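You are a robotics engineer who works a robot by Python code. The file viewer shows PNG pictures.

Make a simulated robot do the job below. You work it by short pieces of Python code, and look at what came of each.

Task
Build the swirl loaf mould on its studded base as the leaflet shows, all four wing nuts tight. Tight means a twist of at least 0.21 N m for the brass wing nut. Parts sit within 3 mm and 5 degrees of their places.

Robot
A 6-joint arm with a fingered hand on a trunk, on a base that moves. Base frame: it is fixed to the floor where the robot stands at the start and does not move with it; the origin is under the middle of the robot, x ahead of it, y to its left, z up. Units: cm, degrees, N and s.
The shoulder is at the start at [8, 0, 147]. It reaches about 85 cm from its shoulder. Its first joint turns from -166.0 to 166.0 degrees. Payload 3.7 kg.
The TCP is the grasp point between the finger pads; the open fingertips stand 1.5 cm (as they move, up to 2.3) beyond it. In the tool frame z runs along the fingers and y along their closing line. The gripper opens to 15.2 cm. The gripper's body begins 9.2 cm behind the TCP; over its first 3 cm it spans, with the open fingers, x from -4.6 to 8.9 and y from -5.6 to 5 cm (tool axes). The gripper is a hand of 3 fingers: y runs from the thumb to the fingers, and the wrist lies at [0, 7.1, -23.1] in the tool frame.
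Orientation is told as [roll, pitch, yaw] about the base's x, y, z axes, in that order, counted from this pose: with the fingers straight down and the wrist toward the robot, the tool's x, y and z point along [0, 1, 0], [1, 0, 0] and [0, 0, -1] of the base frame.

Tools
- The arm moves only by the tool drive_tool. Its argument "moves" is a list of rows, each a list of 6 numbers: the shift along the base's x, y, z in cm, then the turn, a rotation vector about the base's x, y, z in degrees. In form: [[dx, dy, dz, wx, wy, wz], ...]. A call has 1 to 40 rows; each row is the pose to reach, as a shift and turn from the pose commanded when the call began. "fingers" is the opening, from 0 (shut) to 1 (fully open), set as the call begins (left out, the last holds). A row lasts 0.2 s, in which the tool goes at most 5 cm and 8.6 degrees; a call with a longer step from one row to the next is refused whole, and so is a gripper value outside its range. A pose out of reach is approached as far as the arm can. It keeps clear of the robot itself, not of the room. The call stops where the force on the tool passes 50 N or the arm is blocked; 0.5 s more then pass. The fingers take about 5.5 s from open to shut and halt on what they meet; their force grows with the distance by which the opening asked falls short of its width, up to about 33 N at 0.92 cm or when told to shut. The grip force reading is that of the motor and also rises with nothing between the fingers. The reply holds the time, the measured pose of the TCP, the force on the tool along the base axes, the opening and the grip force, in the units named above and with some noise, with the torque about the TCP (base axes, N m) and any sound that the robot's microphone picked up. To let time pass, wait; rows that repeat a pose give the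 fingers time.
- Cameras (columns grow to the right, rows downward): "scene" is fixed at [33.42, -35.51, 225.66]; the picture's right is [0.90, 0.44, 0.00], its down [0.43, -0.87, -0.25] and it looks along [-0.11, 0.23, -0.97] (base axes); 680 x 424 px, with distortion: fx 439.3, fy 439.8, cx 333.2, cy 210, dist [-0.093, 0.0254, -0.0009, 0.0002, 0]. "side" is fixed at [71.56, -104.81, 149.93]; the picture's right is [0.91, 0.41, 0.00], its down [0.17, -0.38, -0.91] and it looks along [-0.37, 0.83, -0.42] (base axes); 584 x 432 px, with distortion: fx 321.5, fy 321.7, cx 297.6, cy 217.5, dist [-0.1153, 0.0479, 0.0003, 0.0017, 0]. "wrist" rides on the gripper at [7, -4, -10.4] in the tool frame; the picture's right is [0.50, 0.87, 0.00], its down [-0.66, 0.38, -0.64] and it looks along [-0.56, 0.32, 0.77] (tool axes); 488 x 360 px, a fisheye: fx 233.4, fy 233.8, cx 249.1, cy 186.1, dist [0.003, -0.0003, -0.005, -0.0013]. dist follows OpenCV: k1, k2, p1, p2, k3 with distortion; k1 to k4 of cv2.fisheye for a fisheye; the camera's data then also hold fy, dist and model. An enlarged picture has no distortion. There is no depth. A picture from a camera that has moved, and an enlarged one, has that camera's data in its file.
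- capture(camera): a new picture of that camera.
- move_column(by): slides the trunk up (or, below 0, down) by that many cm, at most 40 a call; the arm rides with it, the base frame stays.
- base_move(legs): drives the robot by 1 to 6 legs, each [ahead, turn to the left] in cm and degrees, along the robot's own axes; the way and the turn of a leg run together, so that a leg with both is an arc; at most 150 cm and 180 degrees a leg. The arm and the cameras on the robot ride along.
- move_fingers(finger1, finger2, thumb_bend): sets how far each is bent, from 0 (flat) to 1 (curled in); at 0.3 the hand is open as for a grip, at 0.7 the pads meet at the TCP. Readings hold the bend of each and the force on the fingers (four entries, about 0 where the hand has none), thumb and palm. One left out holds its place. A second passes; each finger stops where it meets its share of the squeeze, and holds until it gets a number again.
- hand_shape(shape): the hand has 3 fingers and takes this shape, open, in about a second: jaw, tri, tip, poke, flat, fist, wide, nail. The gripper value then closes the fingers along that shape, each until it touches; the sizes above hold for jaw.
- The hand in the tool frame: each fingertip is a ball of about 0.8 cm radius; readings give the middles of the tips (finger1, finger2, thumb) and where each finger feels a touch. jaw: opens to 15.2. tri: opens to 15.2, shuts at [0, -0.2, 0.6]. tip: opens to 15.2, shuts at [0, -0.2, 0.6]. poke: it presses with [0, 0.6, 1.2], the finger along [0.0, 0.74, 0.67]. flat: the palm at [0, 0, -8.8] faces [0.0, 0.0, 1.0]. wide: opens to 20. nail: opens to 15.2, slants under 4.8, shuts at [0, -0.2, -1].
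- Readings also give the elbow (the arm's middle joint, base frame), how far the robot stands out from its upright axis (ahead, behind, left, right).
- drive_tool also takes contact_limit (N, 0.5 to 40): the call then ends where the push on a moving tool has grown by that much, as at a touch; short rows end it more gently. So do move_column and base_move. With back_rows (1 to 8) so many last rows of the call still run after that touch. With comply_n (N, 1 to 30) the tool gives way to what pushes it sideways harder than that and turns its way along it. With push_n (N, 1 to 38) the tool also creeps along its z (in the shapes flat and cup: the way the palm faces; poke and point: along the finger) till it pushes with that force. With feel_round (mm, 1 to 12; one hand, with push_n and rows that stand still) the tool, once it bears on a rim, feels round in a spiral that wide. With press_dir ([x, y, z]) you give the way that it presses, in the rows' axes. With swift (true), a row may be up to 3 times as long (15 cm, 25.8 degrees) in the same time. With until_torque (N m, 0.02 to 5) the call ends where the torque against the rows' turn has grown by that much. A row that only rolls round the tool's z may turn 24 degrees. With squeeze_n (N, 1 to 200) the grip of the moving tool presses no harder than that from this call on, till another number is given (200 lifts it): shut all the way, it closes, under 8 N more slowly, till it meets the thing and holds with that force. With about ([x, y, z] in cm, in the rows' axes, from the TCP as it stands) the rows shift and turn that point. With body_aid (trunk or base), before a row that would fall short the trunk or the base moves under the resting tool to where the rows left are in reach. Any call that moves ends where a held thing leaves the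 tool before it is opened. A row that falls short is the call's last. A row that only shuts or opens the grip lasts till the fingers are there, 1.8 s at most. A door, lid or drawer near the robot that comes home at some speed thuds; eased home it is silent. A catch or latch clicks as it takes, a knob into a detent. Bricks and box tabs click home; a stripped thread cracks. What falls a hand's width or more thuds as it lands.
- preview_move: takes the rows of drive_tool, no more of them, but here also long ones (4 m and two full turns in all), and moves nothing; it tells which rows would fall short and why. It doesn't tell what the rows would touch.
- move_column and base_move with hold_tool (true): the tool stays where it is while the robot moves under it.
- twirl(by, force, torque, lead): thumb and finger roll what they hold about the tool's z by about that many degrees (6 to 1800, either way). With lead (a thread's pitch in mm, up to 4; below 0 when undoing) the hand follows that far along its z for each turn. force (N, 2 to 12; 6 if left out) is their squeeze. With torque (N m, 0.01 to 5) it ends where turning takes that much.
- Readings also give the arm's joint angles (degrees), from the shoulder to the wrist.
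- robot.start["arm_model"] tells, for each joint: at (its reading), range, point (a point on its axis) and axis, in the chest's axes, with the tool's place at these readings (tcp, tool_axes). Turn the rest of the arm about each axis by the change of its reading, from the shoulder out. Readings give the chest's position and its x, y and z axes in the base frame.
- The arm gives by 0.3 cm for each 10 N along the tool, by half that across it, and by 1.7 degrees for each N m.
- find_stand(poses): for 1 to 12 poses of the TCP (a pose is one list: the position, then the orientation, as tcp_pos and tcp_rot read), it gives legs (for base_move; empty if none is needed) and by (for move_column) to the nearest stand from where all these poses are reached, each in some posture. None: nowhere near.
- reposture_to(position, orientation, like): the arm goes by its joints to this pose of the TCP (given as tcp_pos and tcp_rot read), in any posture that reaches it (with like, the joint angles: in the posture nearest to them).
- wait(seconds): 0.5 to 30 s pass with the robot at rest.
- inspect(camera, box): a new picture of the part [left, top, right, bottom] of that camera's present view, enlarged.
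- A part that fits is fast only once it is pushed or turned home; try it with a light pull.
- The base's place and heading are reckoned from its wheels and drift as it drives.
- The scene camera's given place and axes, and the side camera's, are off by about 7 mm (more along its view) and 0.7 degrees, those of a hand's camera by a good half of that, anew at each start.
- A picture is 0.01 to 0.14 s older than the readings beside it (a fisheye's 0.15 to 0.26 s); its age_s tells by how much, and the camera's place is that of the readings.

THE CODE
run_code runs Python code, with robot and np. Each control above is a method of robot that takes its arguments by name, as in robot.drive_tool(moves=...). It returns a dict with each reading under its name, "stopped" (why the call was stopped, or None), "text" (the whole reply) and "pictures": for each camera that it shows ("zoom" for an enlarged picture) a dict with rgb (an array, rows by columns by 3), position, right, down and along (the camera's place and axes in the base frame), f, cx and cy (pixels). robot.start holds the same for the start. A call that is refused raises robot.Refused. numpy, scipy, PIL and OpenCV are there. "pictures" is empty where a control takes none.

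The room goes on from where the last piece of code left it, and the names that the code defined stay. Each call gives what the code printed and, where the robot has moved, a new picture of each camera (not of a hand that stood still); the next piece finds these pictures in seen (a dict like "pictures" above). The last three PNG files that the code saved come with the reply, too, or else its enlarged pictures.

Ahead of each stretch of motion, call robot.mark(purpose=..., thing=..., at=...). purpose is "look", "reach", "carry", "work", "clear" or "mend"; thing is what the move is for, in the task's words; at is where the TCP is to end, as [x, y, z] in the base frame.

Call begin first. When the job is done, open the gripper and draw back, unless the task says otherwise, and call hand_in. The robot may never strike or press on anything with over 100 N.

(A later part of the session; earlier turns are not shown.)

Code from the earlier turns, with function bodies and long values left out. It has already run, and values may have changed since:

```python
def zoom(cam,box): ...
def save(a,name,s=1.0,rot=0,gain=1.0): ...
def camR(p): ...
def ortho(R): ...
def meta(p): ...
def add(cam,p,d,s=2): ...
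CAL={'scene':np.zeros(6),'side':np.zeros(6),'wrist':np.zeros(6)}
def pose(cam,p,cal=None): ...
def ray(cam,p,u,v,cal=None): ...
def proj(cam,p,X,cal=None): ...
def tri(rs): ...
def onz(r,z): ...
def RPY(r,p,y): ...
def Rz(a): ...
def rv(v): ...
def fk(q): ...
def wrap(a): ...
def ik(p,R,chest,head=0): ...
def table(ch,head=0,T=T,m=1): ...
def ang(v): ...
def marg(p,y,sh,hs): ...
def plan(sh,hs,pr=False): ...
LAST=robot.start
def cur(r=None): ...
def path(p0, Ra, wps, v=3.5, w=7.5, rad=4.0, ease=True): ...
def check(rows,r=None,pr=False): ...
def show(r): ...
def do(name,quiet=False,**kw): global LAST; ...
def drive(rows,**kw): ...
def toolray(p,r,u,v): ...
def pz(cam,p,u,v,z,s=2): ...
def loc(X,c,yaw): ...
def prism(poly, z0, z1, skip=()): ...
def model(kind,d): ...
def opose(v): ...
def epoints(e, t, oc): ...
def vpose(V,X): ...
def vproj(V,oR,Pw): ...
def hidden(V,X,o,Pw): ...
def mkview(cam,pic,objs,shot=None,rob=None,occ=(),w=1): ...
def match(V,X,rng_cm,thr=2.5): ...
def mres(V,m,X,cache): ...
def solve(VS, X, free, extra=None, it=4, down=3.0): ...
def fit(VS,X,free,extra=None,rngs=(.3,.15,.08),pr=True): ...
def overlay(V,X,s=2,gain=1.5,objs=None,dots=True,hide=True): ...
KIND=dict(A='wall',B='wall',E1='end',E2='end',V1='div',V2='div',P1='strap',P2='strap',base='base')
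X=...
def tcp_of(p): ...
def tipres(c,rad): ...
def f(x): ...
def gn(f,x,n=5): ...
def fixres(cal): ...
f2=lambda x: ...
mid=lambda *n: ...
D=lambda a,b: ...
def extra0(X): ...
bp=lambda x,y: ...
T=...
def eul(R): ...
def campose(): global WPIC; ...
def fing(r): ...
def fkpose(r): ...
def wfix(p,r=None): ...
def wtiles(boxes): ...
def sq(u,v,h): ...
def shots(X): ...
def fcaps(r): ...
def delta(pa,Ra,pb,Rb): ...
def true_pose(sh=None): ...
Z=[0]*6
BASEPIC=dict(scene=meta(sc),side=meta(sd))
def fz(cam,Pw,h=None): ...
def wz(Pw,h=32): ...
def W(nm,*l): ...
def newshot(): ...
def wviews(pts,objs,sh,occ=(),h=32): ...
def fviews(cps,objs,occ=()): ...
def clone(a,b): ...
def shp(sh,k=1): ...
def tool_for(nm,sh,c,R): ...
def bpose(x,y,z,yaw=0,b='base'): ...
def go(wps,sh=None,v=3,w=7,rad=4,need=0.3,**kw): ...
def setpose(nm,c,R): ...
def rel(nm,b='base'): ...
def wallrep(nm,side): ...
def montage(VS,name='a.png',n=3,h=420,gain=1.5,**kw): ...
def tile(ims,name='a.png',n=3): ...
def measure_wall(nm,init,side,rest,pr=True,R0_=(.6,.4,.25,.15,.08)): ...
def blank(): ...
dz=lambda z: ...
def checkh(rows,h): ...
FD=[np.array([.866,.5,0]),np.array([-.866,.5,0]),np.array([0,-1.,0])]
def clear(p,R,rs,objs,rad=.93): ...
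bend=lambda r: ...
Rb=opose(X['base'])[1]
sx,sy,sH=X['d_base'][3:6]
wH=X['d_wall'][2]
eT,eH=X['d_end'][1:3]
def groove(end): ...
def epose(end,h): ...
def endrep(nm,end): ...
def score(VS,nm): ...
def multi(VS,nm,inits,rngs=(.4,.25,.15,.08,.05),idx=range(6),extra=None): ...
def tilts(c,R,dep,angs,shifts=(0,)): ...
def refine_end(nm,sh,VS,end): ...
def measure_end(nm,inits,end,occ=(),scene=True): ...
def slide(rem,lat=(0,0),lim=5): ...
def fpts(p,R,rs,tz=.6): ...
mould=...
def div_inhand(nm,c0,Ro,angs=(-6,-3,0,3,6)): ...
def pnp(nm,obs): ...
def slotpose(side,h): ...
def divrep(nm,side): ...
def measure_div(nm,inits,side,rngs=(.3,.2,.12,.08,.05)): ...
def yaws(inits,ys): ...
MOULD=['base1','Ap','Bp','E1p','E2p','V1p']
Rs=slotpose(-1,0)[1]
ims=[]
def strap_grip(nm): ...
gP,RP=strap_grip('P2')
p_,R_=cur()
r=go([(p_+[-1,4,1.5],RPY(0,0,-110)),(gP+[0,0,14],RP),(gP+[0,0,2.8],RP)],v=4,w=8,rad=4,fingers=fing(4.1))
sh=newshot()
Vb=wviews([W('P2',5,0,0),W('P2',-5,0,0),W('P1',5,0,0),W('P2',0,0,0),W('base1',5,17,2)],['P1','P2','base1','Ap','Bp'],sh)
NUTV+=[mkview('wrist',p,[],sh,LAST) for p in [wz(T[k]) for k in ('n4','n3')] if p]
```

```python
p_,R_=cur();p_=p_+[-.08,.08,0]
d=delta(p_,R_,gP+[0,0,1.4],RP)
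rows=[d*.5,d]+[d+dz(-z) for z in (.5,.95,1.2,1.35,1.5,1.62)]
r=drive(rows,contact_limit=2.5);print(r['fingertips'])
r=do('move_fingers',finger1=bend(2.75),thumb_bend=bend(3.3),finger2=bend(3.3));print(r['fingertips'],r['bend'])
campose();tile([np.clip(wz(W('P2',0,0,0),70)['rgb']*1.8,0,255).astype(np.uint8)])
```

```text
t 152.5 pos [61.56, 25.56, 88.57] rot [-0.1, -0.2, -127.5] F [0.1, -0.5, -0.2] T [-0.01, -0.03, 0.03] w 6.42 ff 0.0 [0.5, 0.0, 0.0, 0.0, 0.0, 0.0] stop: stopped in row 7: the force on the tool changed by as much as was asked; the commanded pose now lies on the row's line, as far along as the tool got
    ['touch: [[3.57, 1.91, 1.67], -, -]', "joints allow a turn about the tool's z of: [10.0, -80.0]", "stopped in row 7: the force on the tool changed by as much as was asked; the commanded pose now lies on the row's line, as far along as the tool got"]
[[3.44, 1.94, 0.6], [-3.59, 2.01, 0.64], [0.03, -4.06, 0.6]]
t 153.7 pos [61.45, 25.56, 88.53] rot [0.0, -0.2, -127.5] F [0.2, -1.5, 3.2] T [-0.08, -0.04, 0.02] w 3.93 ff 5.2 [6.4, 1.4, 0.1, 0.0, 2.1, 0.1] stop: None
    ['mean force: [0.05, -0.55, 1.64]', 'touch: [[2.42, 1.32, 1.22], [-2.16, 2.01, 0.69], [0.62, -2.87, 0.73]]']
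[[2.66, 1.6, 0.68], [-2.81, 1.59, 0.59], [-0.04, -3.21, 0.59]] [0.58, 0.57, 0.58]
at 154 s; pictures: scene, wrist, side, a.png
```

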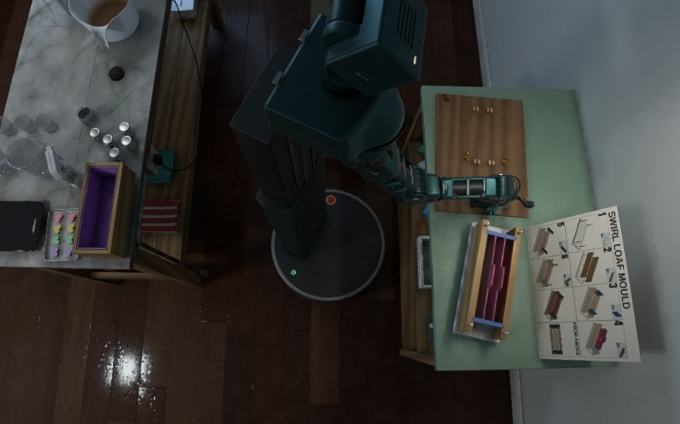

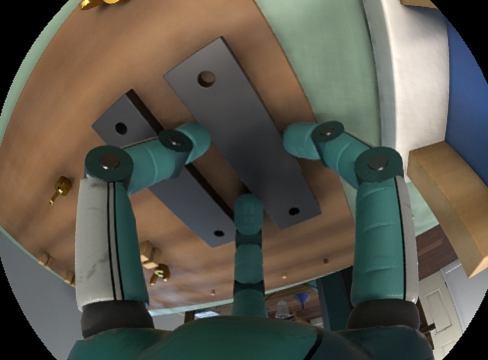

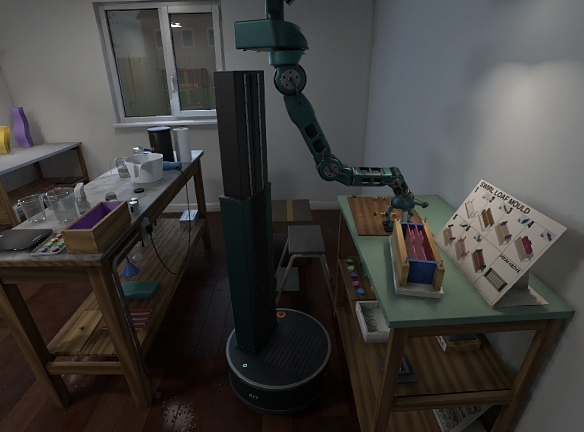

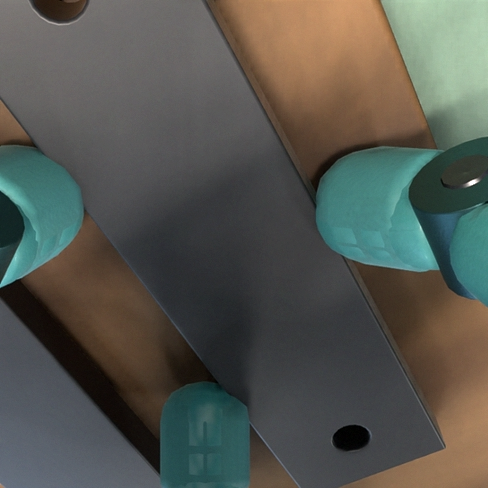

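```python
robot.mark(purpose='carry',thing='first strap',at=list(bpose(0,-sy+.8,wH+1.7,0,'base1')[0]))
r=drive([dz(z) for z in (.2,.6,1.2,2.0,2.5,2.5)]);print(r['fingertips'])
pH=X['d_strap'][2]
def tiltsx(c,R,angs,zs=(0,)): return [(c+[0,0,z],rv(R[:,0]*a_)@R) for a_ in angs for z in zs]
def strap_inhand(nm,inits):
    sh=newshot();KIND[nm]='strap';setpose(nm,*inits[0])
    Vw=wviews([W(nm,5,0,0),W(nm,-5,0,0),W(nm,0,0,0)],[nm],sh,h=45)
    multi(Vw,nm,inits,rngs=(.3,.2,.12,.08,.05));return sh,Vw
c0,Ro=opose(X['P2']);sh,Vw=strap_inhand('P2a',tiltsx(c0+[0,0,2.5],Ro,(0,-4,4),(0,-.3)));montage(Vw,n=3,h=350)
```

```text
t 155.0 pos [61.53, 25.63, 90.84] rot [-0.2, -0.1, -127.5] F [0.7, -0.5, -0.3] T [-0.01, 0.01, -0.02] w 3.66 ff 0.0 [0.0, 0.0, 0.1, 0.1, 0.1, 0.1] stop: stopped in row 6: the held thing left the tool; the commanded pose is now the measured one
    ["joints allow a turn about the tool's z of: [10.0, -90.0]", 'stopped in row 6: the held thing left the tool; the commanded pose is now the measured one']
[[2.19, 1.27, 0.55], [-2.93, 1.72, 0.72], [0.0, -3.35, 0.62]]
scores [46, 43, 40, 39, 38, 36] [61.64 25.09 89.1  28.16 -2.8   8.45]
at 155 s; pictures: scene, wrist, side, a.png
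```

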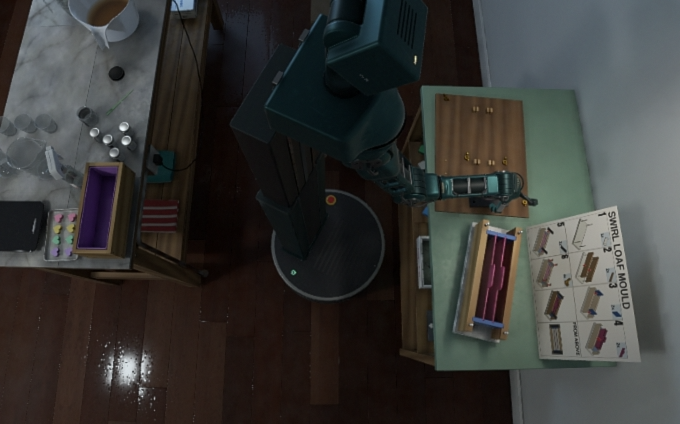

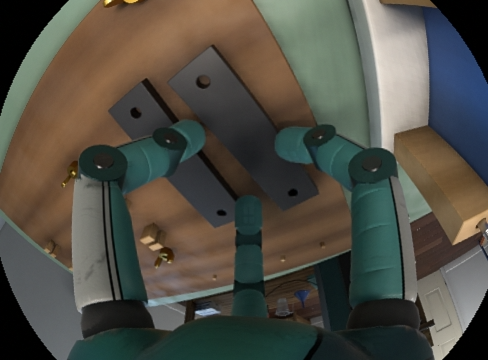

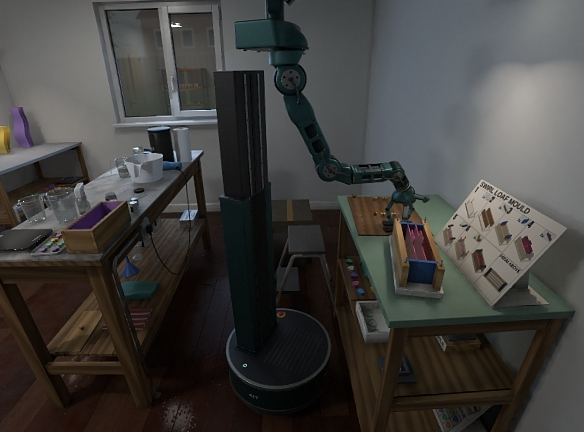

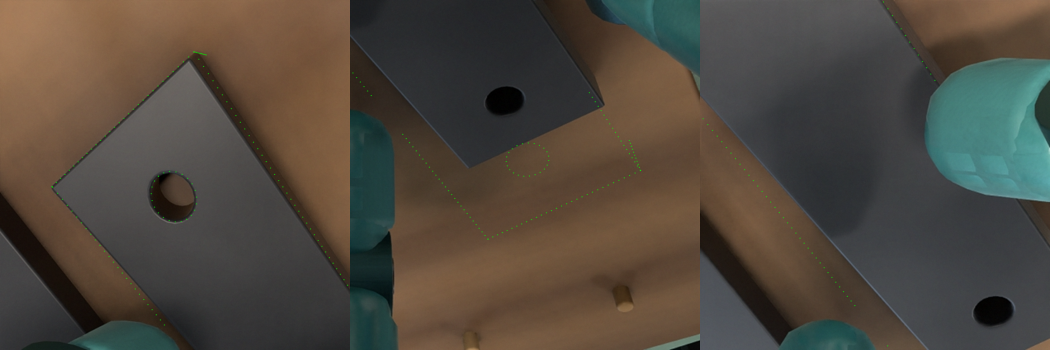

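```python
clone('P2','P2b');c0,Ro=opose(X['P2'])
Vw=wviews([W('P2',5,0,0),W('P2',-5,0,0),W('P2',0,0,0),W('P1',5,0,0),W('P1',-5,0,0)],['P2b','P1'],sh,h=45)
fit([dict(V,objs=['P1'],M=[]) for V in Vw[3:]],X,{sh:range(6)},shp(sh),rngs=(.2,.1,.06))
multi(Vw[:3],'P2b',[(c0+Ro@[0,y,0],Rz(a_)@Ro) for a_ in (3,6,-3) for y in (0,.4)],rngs=(.4,.3,.2,.12,.08,.05));print(X['P2'])
Vf=fviews([('side',W('P2',0,0,1)),('scene',W('P2',0,0,1))],['P2b','P1'],MOULD)
montage(Vw[:2]+Vf,n=4,h=400)
```

```text
sh39 [-0.092, 0.009, -0.202, 0.012, -0.058, -0.024] +- [0.032, 0.038, 0.036, 0.128, 0.116, 0.087]
[('wr', 59, 0.58), ('wr', 64, 0.24)]
scores [150, 150, 104, 70, 46, 39] [61.39 25.26 87.68 27.93 -0.53 -0.05]
[61.89 24.91 87.69 22.72  0.    0.  ]
at 155 s; pictures: a.png
```

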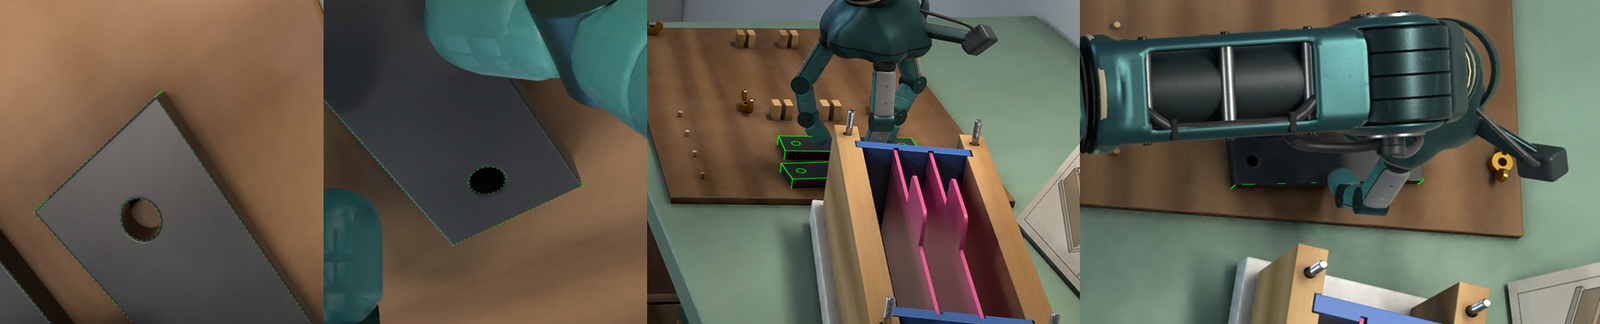

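```python
X['P2b'][[2,4,5]]=X['P2'][2],0,0
robot.mark(purpose='mend',thing='first strap',at=[61.2,26,87])
r=do('hand_shape',shape='nail');print(r['fingertips'])
RP=RPY(0,0,X['P2b'][3]-90);gP=X['P2b'][:3]-.78*(RP@FD[2])
for z in (87,88.5): print(ik([*gP[:2],z],RP,np.array(LAST['chest position']))[0])
for e in (1,-1):
    c,R=bpose(0,e*sy-.78,0,0,'base1')
    print([ (z,round(ik([*c[:2],z],RPY(0,0,-77.5),np.array(LAST['chest position']))[0][0],1)) for z in (97,99,101,102)])
print(clear([*gP[:2],88],RP,[5]*3,['Ap','Bp','base1']))
for y in range(-127,-61,8): print(y,clear(LAST['tcp_pos'],RPY(0,0,y),[8.4]*3,['Ap','Bp']))
blank()
```

```text
t 155.9 pos [61.53, 25.64, 90.82] rot [-0.2, -0.1, -127.5] F [0.0, 0.4, 0.5] T [-0.01, -0.03, 0.01] w 14.14 ff 0.1 [0.0, 0.1, 0.0, 0.0, 0.0, 0.0] stop: None
[[7.18, 4.05, 0.71], [-7.17, 4.21, 0.64], [0.05, -8.34, 0.71]]
(np.float64(30.950660145416705), array([-22.94,  36.93,   0.  ,  32.95,  40.95, -77.84,  73.12]))
(np.float64(32.56467935243745), array([-22.94,  34.34,   0.  ,  41.59,  40.26, -82.44,  77.12]))
[(97, np.float64(16.5)), (99, np.float64(13.3)), (101, np.float64(10.3)), (102, np.float64(8.8))]
Traceback (most recent call last):
  File "code79", line 9, in <module>
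    print([ (z,round(ik([*c[:2],z],RPY(0,0,-77.5),np.array(LAST['chest position']))[0][0],1)) for z in (97,99,101,102)])
                     ~~~~~~~~~~~~~~~~~~~~~~~~~~~~~~~~~~~~~~~~~~~~~~~~~~~~~~~~~~~~~~^^^
IndexError: list index out of range
at 156 s; pictures: scene, wrist, side
```

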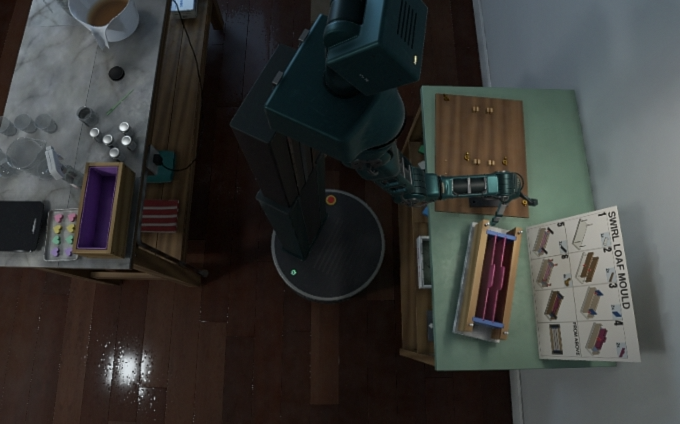

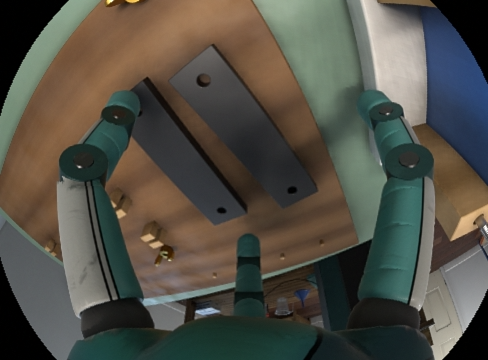

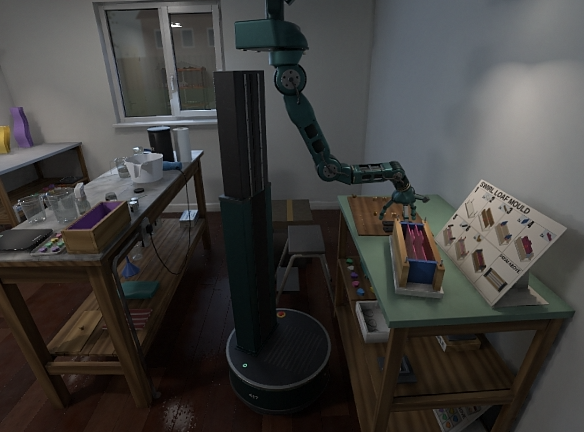

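```python
RP=RPY(0,0,X['P1'][3]-150);gP=X['P1'][:3]-.85*(RP@FD[0])
robot.mark(purpose='reach',thing='first strap',at=[*gP[:2],87.2])
print(ik([*gP[:2],87.2],RP,np.array(LAST['chest position']))[0])
p_,R_=cur();rows=path(p_+[-.08,.04,0],R_,[([*gP[:2],90.3],RP)],v=.45);print(len(rows))
r=drive(rows,fingers=5.8/15.2);print(r['fingertips'],r['bend'])
tile([np.clip(fz(c,np.array(LAST['tcp_pos'])+[0,0,1],30)['rgb']*2.,0,255).astype(np.uint8)[:423] for c in ('side','scene')])
```

```text
(np.float64(12.064569343283097), array([-37.65,  23.39,   0.  ,  58.12,  12.92, -43.04, 159.94]))
15
t 159.5 pos [59.91, 31.36, 90.46] rot [-0.2, -0.2, -128.4] F [0.6, -0.2, -0.6] T [0.0, 0.0, 0.0] w 5.82 ff 0.0 [0.1, 0.0, 0.0, 0.1, 0.0, 0.1] stop: None
    ["joints allow a turn about the tool's z of: [0.0, -80.0]"]
[[3.1, 1.88, -0.28], [-3.2, 1.76, -0.32], [-0.02, -3.71, -0.26]] [0.57, 0.57, 0.44]
at 160 s; pictures: scene, wrist, side, a.png
```

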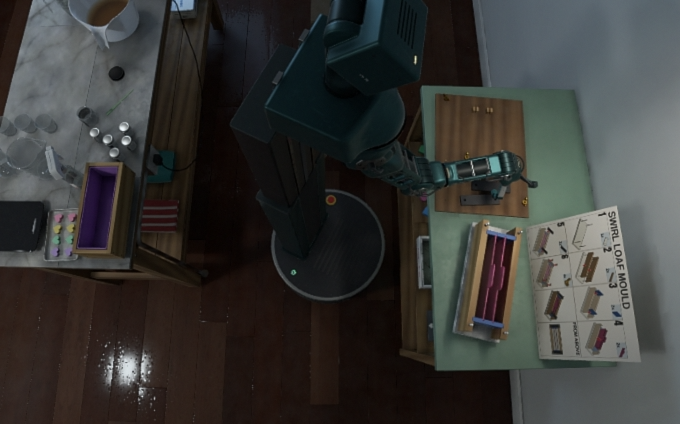

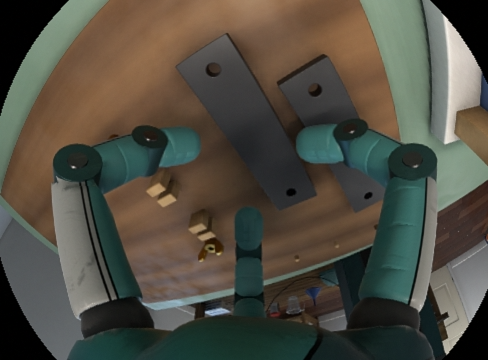

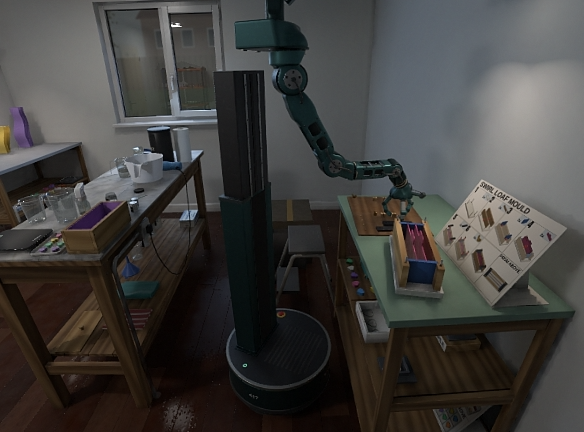

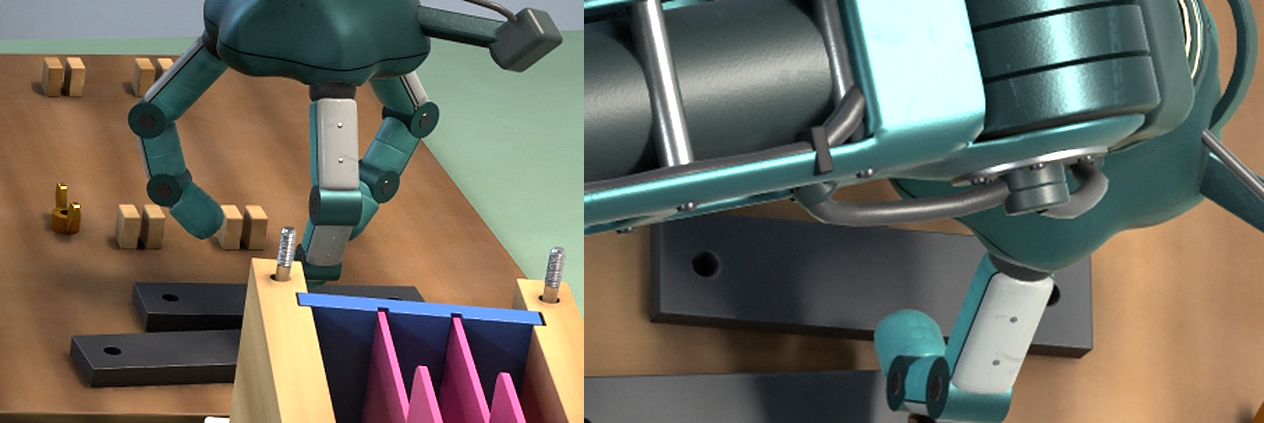

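```python
nP=-(RP@FD[0]);p_,R_=cur();d=delta(p_+[-.08,.04,0],R_,[*gP[:2],88.05],RP)
s_=lambda a,z:d+np.r_[nP*a,0,0,0]+dz(z)
rows=[d*.35,d*.7,d*.92,s_(.1,0),s_(.5,-.1),s_(1,-.2),s_(1.5,-.22),s_(1.9,-.22),s_(1.75,-.25)]
r=drive(rows,contact_limit=8);print(r['fingertips'])
if r['stopped'] is None:
    r=drive([Z]*5,fingers=5.0/15.2,push_n=3);print(r['fingertips'])
sh=newshot();clone('P1','P1a');X['P1a'][:3]+=1.65*nP;c0,Ro=opose(X['P1a'])
Vw=wviews([W('P1a',5,0,0),W('P1a',-5,0,0),W('P1a',0,0,0)],['P1a'],sh,h=50)
multi(Vw,'P1a',[(c0+Ro@[0,y,0],Rz(a_)@Ro) for a_ in (0,3,-3) for y in (0,.3)],rngs=(.4,.3,.2,.12,.08,.05));montage(Vw,n=3,h=350)
a,R=cur();print(R.T@(X['P1a'][:3]-a))
```

```text
t 162.0 pos [59.2, 33.05, 87.68] rot [-0.1, 0.3, -129.0] F [0.3, -0.6, -0.3] T [0.04, -0.01, -0.01] w 5.84 ff 0.1 [0.1, 0.1, 0.1, 0.0, 0.0, 0.1] stop: None
    ["joints allow a turn about the tool's z of: [0.0, -60.0]"]
[[3.32, 1.88, -0.28], [-3.2, 1.76, -0.32], [-0.02, -3.71, -0.26]]
t 164.1 pos [59.4, 32.88, 87.62] rot [-0.1, 0.3, -129.0] F [0.3, 0.1, 0.1] T [0.02, 0.03, -0.01] w 4.92 ff 0.2 [0.0, 0.0, 0.0, 0.0, 0.0, 0.0] stop: stopped in row 5: the held thing left the tool; the commanded pose is now the measured one
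    ['mean force: [-0.31, 0.2, 2.13]', "joints allow a turn about the tool's z of: [0.0, -60.0]", 'stopped in row 5: the held thing left the tool; the commanded pose is now the measured one']
[[2.95, 1.73, -0.9], [-2.81, 1.61, -0.76], [0.01, -3.34, -0.83]]
scores [168, 168, 168, 168, 168, 168] [59.8  32.18 87.67 22.57 -0.57  0.14]
[ 0.75  0.3  -0.05]
at 164 s; pictures: scene, wrist, side, a.png
```

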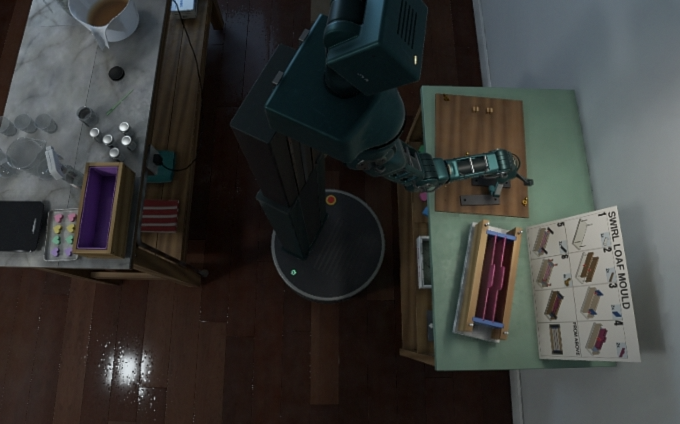

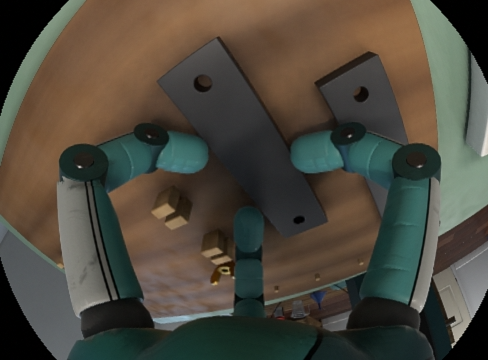

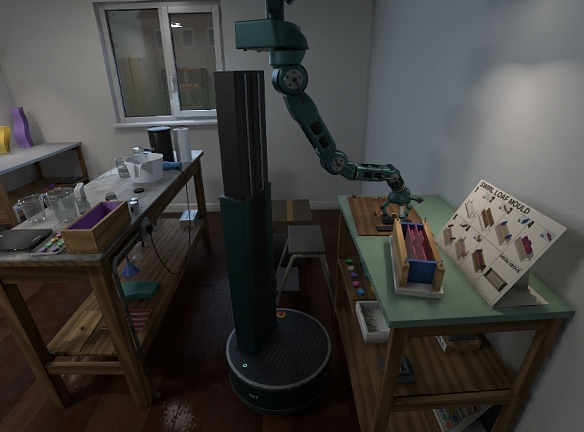

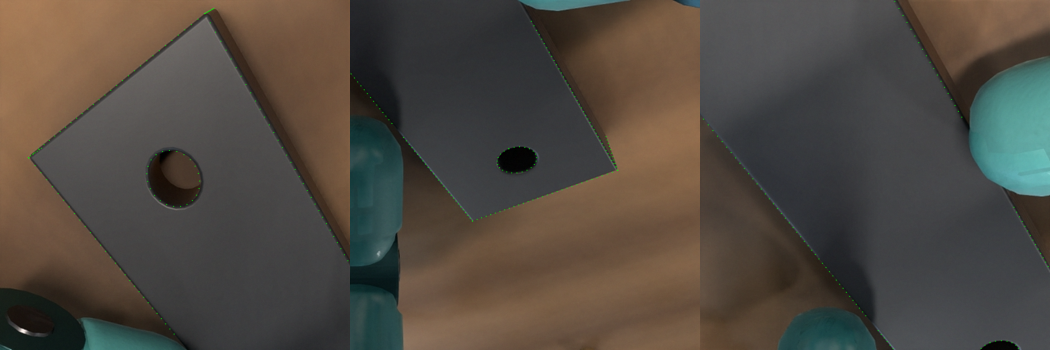

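```python
rows=[np.r_[nP*.08,0,0,.8]+dz(-z) for z in (.2,.45,.65,.75)]
r=drive(rows+[rows[-1]]*3,push_n=3);print(r['fingertips'])
```

```text
t 165.8 pos [59.36, 33.07, 86.92] rot [0.5, 0.2, -128.2] F [-0.1, -0.9, 3.5] T [-0.16, -0.06, 0.01] w 5.0 ff 0.1 [3.2, 0.1, 0.0, 0.0, 0.1, 0.0] stop: None
    ['mean force: [-0.34, -0.12, 3.88]', 'touch: [[4.96, 2.75, -0.9], -, -]', "joints allow a turn about the tool's z of: [0.0, -60.0]"]
[[2.85, 1.73, -0.74], [-2.86, 1.6, -0.8], [0.01, -3.34, -0.83]]
at 166 s; pictures: scene, wrist, side
```

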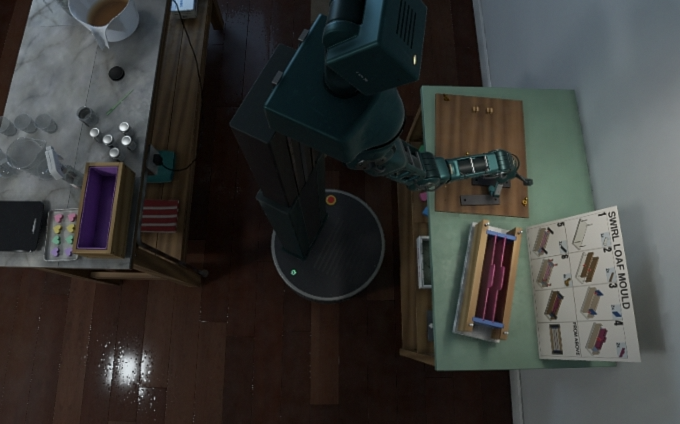

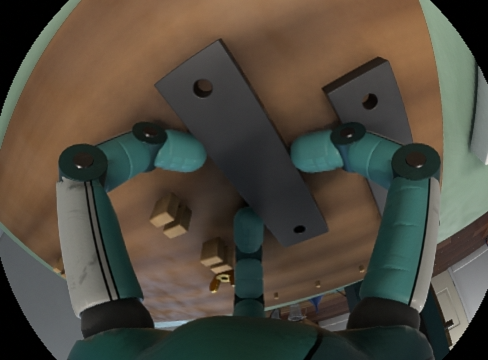

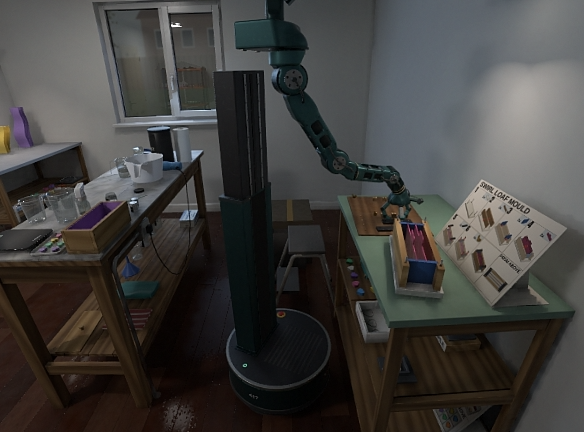

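```python
r=drive([Z],fingers=3.6/15.2,squeeze_n=8);print(r['fingertips'])
robot.mark(purpose='carry',thing='first strap',at=list(bpose(0,-sy+.8,wH+.2,0,'base1')[0]))
if min(r['finger forces'][i] for i in (0,1,4))>.8:
    r=drive([dz(z) for z in (.2,.6,1.2,2.0,2.5,2.5,2.5)]);print(r['fingertips'])
    c0,Ro=opose(X['P1a']);sh,Vw=strap_inhand('P1b',tiltsx(c0+[0,0,2.5],Ro,(0,-4,4),(0,-.3)));montage(Vw,n=3,h=350)
```

```text
t 167.1 pos [59.18, 33.13, 86.84] rot [0.3, 0.2, -128.1] F [0.6, 0.3, 1.7] T [-0.17, -0.04, 0.04] w 4.29 ff 7.6 [10.9, 4.9, 0.0, 0.0, 2.9, 0.0] stop: None
    ['mean force: [0.36, 0.46, 2.56]', 'touch: [[2.27, 1.39, -0.87], [-1.76, 1.68, -0.5], [0.65, -2.48, -0.6]]', "joints allow a turn about the tool's z of: [0.0, -60.0]"]
[[2.85, 1.57, -0.86], [-2.38, 1.42, -1.07], [0.03, -2.86, -0.92]]
t 168.5 pos [59.18, 32.94, 89.28] rot [0.0, 0.2, -128.2] F [-0.3, 0.4, -0.6] T [0.02, 0.0, 0.0] w 4.22 ff 7.8 [7.8, 4.9, 0.1, 0.0, 2.8, 0.0] stop: None
    ['mean force: [0.76, 0.49, -0.52]', 'touch: [[2.31, 1.36, -0.85], [-1.57, 1.5, -0.46], [0.6, -2.55, -0.68]]', "joints allow a turn about the tool's z of: [0.0, -70.0]"]
[[2.85, 1.57, -0.86], [-2.37, 1.24, -1.11], [-0.03, -2.91, -1.01]]
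scores [133, 133, 133, 133, 133, 133] [59.58 32.09 90.05 23.53 -0.97 -0.65]
at 169 s; pictures: scene, wrist, side, a.png
```

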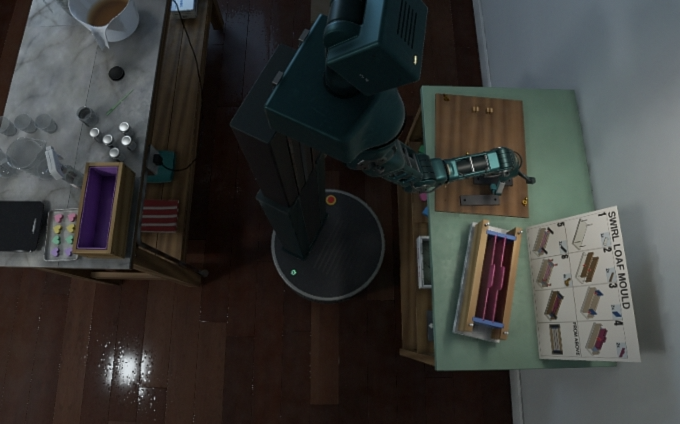

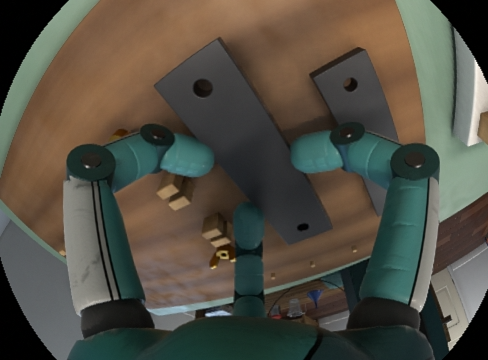

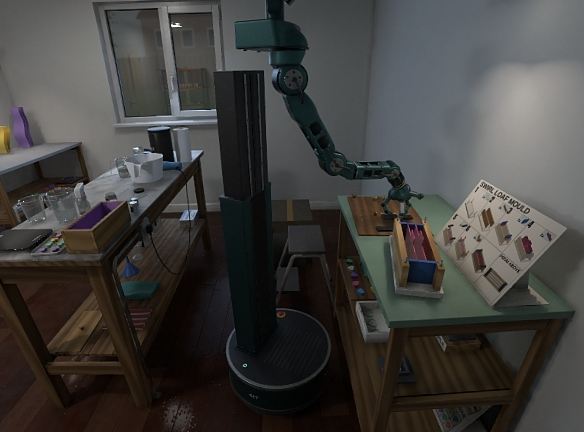

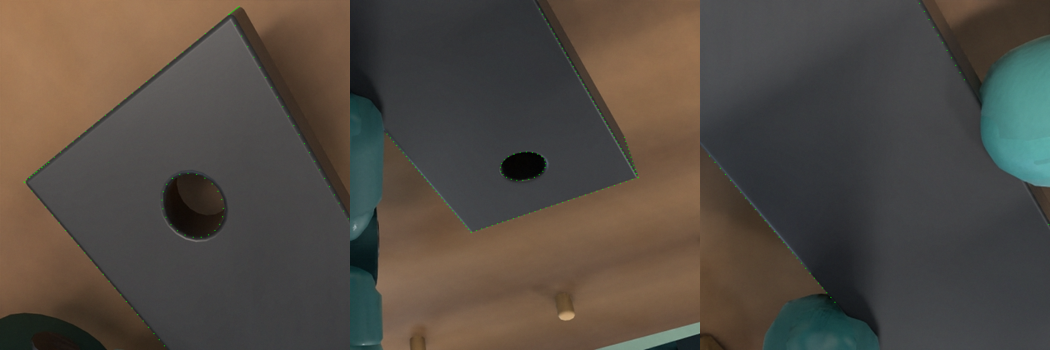

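```python
MOULD=['base1','Ap','Bp','E1p','E2p','V1p','V2p']
def ppose(end,h): return bpose(0,end*sy,sH+pH+h,0,'base1')
def straprep(nm,end):
    c,R=rel(nm,'base1');print(' holes-studs',[(c+R@[s_*sx,0,-pH]-[s_*sx,end*sy,sH]).round(3).tolist() for s_ in(-1,1)],'tilt',np.degrees(R[:2,2]))
def measure_strap(nm,inits,end):
    sh=newshot();KIND[nm]='strap';setpose(nm,*inits[0]);B_=lambda *l:W('base1',*l)
    Vb=wviews([B_(sx,end*12,8),B_(-sx,end*12,8),B_(sx,end*5,8),B_(6,end*17,2),B_(0,end*12,8),B_(0,0,10)],MOULD,sh,[nm],h=40)
    fit(Vb,X,{sh:range(6)},shp(sh),rngs=(.25,.15,.08),pr=False)
    Vw=wviews([W(nm,5,0,0),W(nm,-5,0,0),W(nm,0,0,0)],[nm],sh,h=45)
    Vf=fviews([('side',W(nm,0,0,-1)),('scene',W(nm,0,0,-1))],[nm]+MOULD)
    multi(Vw+Vf,nm,inits,rngs=(.3,.2,.12,.08,.05))
    fit(Vw+Vf+Vb,X,{nm:range(6),sh:range(6)},shp(sh),rngs=(.06,.05),pr=False);print(X[sh]);straprep(nm,end)
    return sh,Vw,Vf,Vb
Vm=mould(('Ap','Bp','E1p','E2p'));setpose('V1p',*slotpose(1,-eH)[:2]);setpose('V2p',*slotpose(-1,-eH)[:2])
tg=tool_for('P1b',sh,*ppose(-1,.4));tg=(tg[0]+[.1,-.12,0],tg[1]);p_,R_=true_pose(sh)
rows=path(p_,R_,[(p_+[0,0,12.5],Rz(5)@R_),(tg[0]+[0,0,2.6],tg[1]),tg],v=2.8,w=5,rad=3);m=check(rows);print(len(rows),m)
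if m>1:
    r=drive(list(rows)+[rows[-1]]*2);print(r['fingertips'])
    sh,Vw,Vf,Vb=measure_strap('P1c',tiltsx(*ppose(-1,.4),(0,-2,2)),-1)
    montage(Vw[:2]+Vf,n=4,h=380)
```

```text
[69.78  0.15 88.3  12.45  0.    0.  ]
Ap [5.099, -0.082, 8.018] -179.98 [ 0.02 -0.01]
Bp [-5.325, -0.068, 8.024] 0.1 [ 0.02 -0.04]
E1p [-0.11, -13.373, 8.002] 89.95 [0.03 0.13]
E2p [-0.13, 13.384, 7.999] -90.28 [-0.07 -0.33]
24 8.508388754891484
t 173.8 pos [73.0, -13.79, 99.22] rot [-0.9, 0.6, -139.2] F [-0.4, 1.4, -0.5] T [0.01, 0.02, 0.01] w 4.22 ff 8.4 [7.9, 4.8, 0.0, 0.1, 2.9, 0.0] stop: None
    ['mean force: [-0.14, -0.29, -1.15]', 'touch: [[2.26, 1.4, -0.92], [-1.62, 1.59, -0.47], [0.62, -2.46, -0.67]]', "joints allow a turn about the tool's z of: [50.0, -40.0]"]
[[2.85, 1.57, -0.86], [-2.37, 1.24, -1.11], [-0.03, -2.91, -1.01]]
scores [249, 249, 249] [ 73.13 -14.7   99.81  12.12   0.25  -0.65]
[-0.09  0.05 -0.23 -0.    0.08 -0.03]
 holes-studs [[0.09, 0.074, 0.279], [0.089, 0.027, 0.381]] tilt [-0.56 -0.22]
at 174 s; pictures: scene, wrist, side, a.png
```

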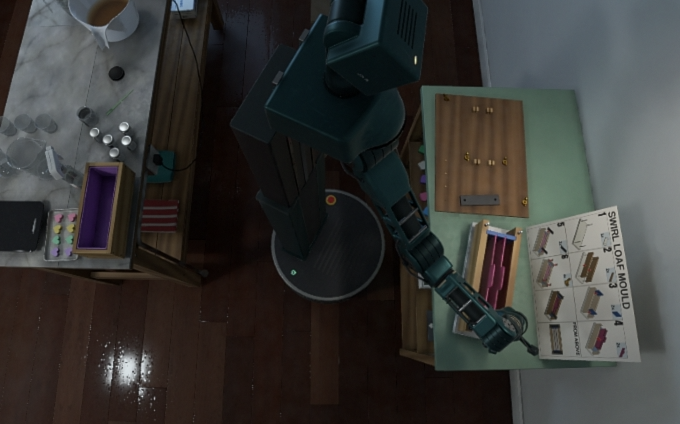

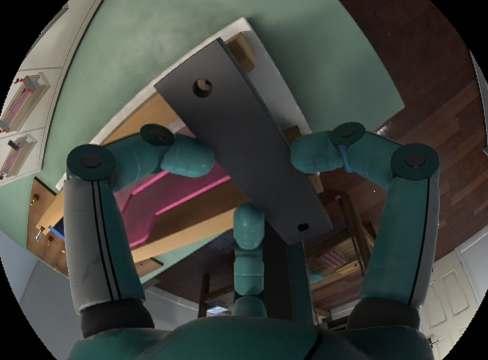

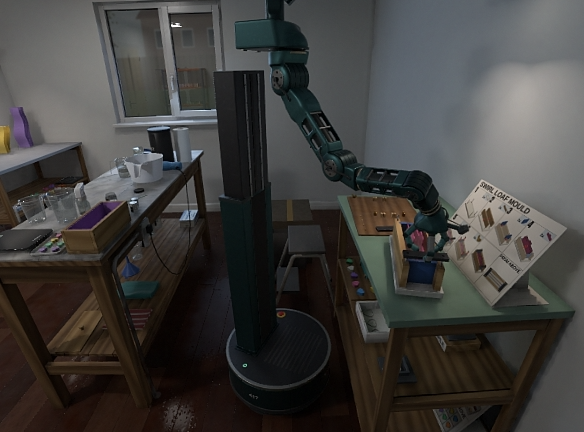

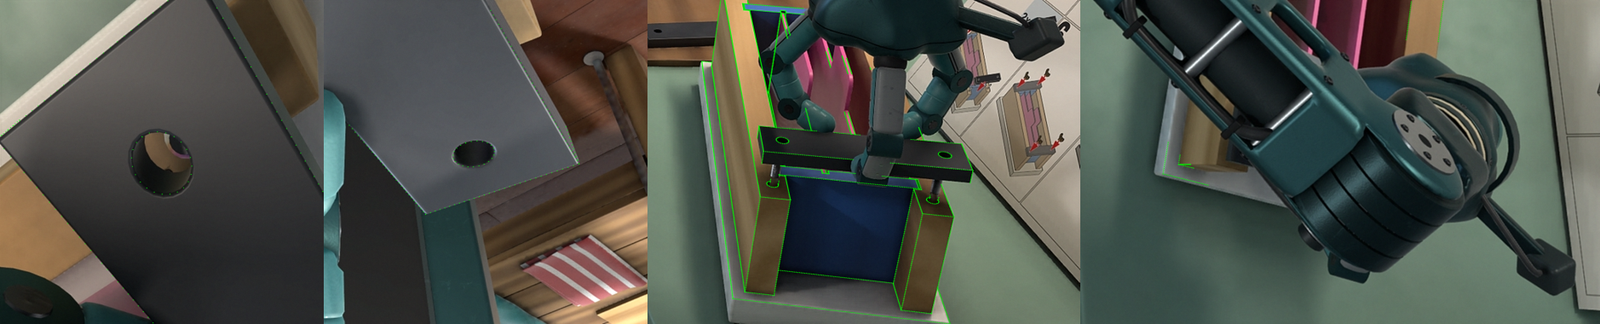

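```python
d=delta(*true_pose(sh),*tool_for('P1c',sh,*ppose(-1,.22)));print(d)
r=drive([d]+[d+dz(-z) for z in (.12,.3,.55,.9,1.35,1.8,2.15,2.35,2.45)],contact_limit=2.5);print(r['fingertips'])
sh,Vw,Vf,Vb=measure_strap('P1p',[ppose(-1,-2.2),ppose(-1,LAST['tcp_pos'][2]-98.9)],-1)
montage(Vw[:2]+Vf[:1],n=4,h=380)
```

```text
[-0.08 -0.07 -0.11 -0.34  0.5   0.26]
t 176.1 pos [72.96, -13.88, 96.55] rot [-1.2, 0.1, -139.3] F [-0.4, -0.4, 0.3] T [-0.04, 0.0, 0.02] w 4.22 ff 7.8 [7.9, 5.1, 0.1, 0.0, 2.9, 0.0] stop: None
    ['touch: [[2.34, 1.39, -0.88], [-1.51, 1.42, -0.47], [0.62, -2.48, -0.75]]', "joints allow a turn about the tool's z of: [50.0, -30.0]"]
[[2.85, 1.57, -0.86], [-2.37, 1.24, -1.11], [-0.03, -2.91, -1.01]]
scores [237, 237] [ 73.01 -14.73  97.3   12.29   0.21  -0.03]
[-0.2   0.08 -0.05  0.2  -0.03 -0.02]
 holes-studs [[-0.05, 0.068, -2.2], [-0.05, 0.042, -2.182]] tilt [-0.1  -0.18]
at 176 s; pictures: scene, wrist, side, a.png
```

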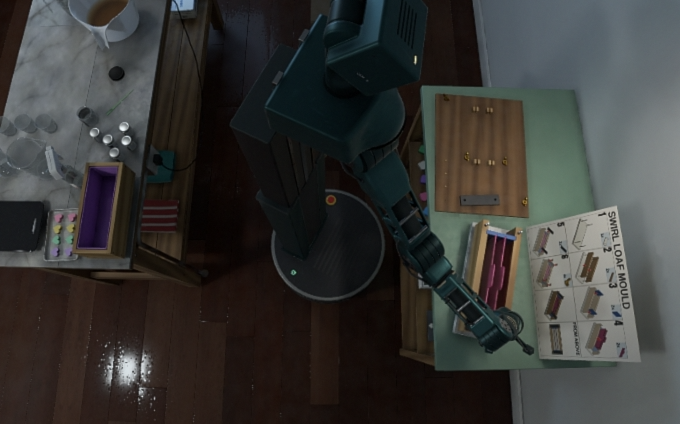

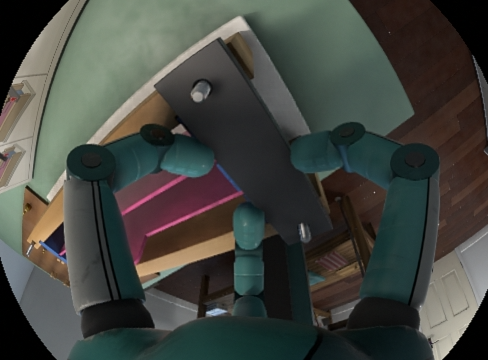

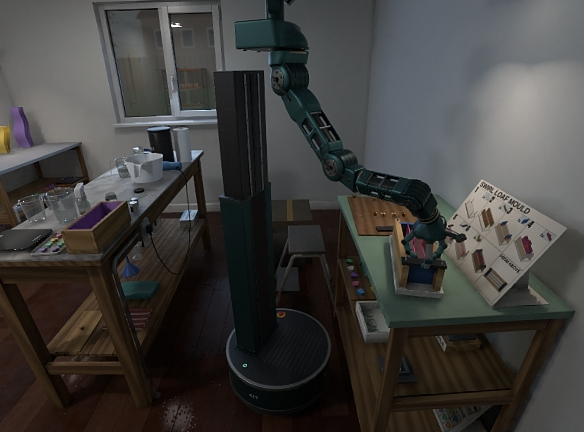

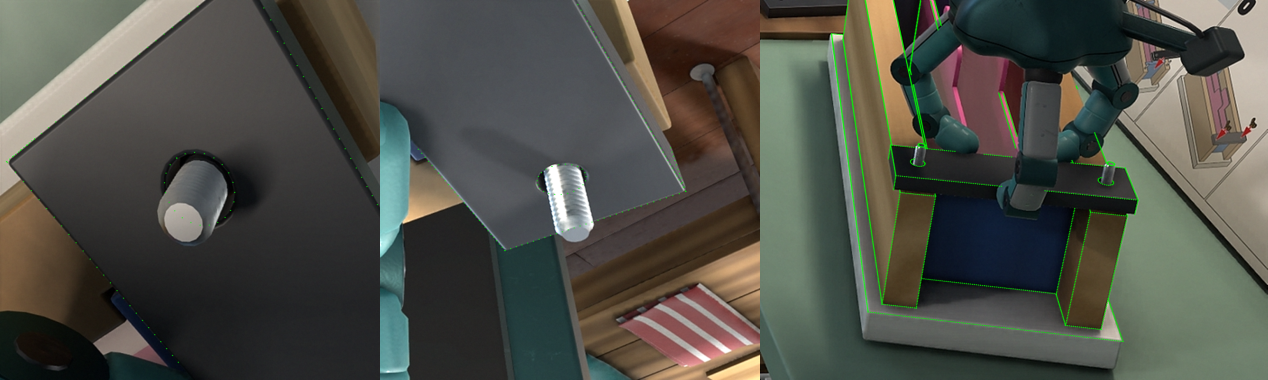

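```python
p_,R_=cur()
robot.mark(purpose='clear',thing='first strap',at=list(p_+[0,0,4]))
r=drive([dz(.1),dz(.25),dz(.3),dz(.3)],fingers=5.5/15.2);print(r['fingertips'])
RP=RPY(0,0,X['P2b'][3]-150);gP=X['P2b'][:3]-.88*(RP@FD[0])
if max(r['finger forces'])<2:
    robot.mark(purpose='reach',thing='second strap',at=[*gP[:2],86.85])
    p_,R_=cur();rows=path(p_,R_,[(p_+[0,0,5.5],R_),([*gP[:2],102.5],RP),([*gP[:2],89.3],RP)],v=4,w=8,rad=3.5);m=check(rows);print(len(rows),m)
    r=drive(list(rows)+[rows[-1]]);print(r['fingertips'])
    sh=newshot();clone('P2b','P2c')
    Vw=wviews([W('P2c',5,0,0),W('P2c',-5,0,0),W('P2c',0,0,0)],['P2c'],sh,h=50)
    multi(Vw,'P2c',[opose(X['P2b'])],rngs=(.3,.2,.12,.08,.05));montage(Vw,n=3,h=300)
    a,R=cur();print(X['P2b'],R.T@(X['P2c'][:3]-a))
```

```text
t 177.4 pos [72.99, -13.97, 96.85] rot [-1.3, 0.0, -139.3] F [-0.2, 0.1, 1.8] T [0.03, 0.07, 0.03] w 5.5 ff 0.0 [0.0, 1.2, 0.1, 0.0, 0.0, 0.0] stop: None
    ['touch: [-, [-2.61, 2.02, 0.35], -]', "joints allow a turn about the tool's z of: [50.0, -30.0]"]
[[3.19, 1.8, -0.47], [-3.1, 1.82, -0.49], [0.02, -3.51, -0.58]]
17 18.48850307707042
t 181.2 pos [60.99, 26.19, 89.36] rot [0.0, 0.1, -121.7] F [0.4, 0.0, 1.1] T [-0.02, -0.02, -0.02] w 5.5 ff 0.0 [0.0, 0.1, 0.0, 0.1, 0.0, 0.0] stop: None
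    ["joints allow a turn about the tool's z of: [10.0, -80.0]"]
[[3.08, 1.84, -0.6], [-3.1, 1.82, -0.49], [0.05, -3.52, -0.46]]
scores [120] [60.52 25.22 87.21 27.1  -4.51 -3.6 ]
[61.39 25.26 87.69 27.93  0.    0.  ] [0.11 1.07 2.15]
at 181 s; pictures: scene, wrist, side, a.png
```

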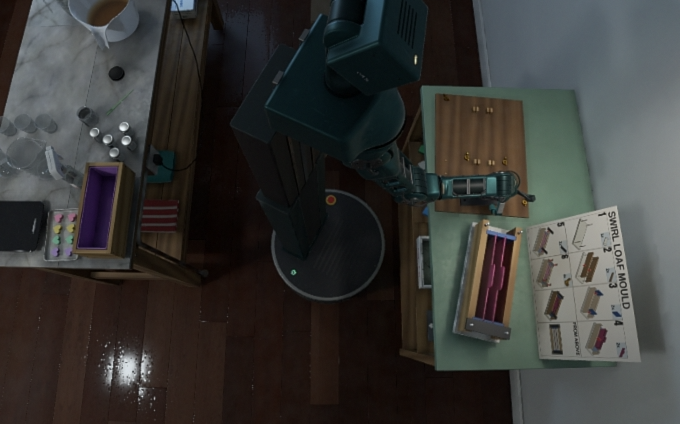

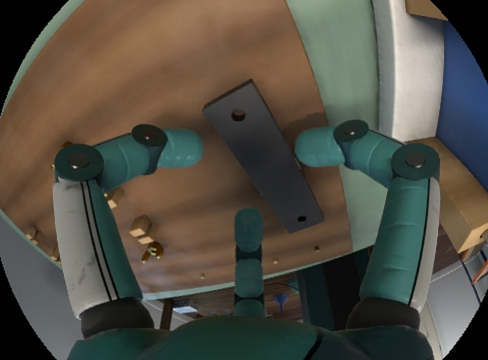

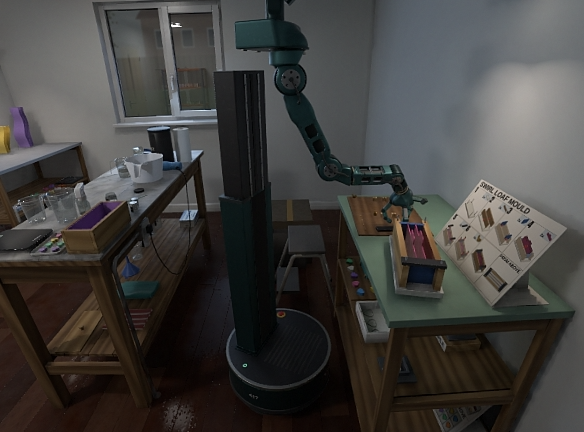

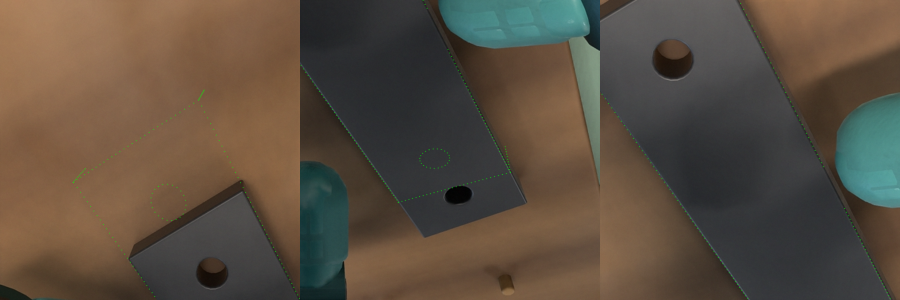

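```python
wp=wfix(WPIC);h1_=onz(ray('wrist',wp,239,115),87.75);h2_=onz(ray('wrist',wp,301,218),87.75);print(h1_,h2_,np.linalg.norm(h1_-h2_))
setpose('P2c',(h1_+h2_)/2,Rz(ang(h1_-h2_)))
Vw=wviews([W('P2c',5,0,0),W('P2c',-5,0,0),W('P2c',0,0,0)],['P2c'],sh,h=50)
multi(Vw,'P2c',[opose(X['P2c'])],rngs=(.2,.12,.08,.05))
Vf=fviews([('side',W('P2c',0,0,1))],['P2c'],MOULD)
montage(Vw[:2]+Vf,n=3,h=400)
RP=RPY(0,0,X['P2c'][3]-150);gP=X['P2c'][:3]-.88*(RP@FD[0]);print(gP,ik([*gP[:2],86.85],RP,np.array(LAST['chest position']))[0])
kn=gP+RP@FD[0]*7.6;print(Rb.T@(kn-X['base1'][:3]))
```

```text
[63.65 26.64 87.75] [55.24 22.33 87.75] 9.443069985861706
scores [208] [58.88 24.41 87.02 27.45 -2.99 -1.63]
[58.47 25.19 87.02] (np.float64(27.484497106259084), array([-30.61,  14.53,   0.  ,  71.07,  22.01, -50.92, 144.52]))
[-3.69 19.55 -1.28]
at 181 s; pictures: a.png
```

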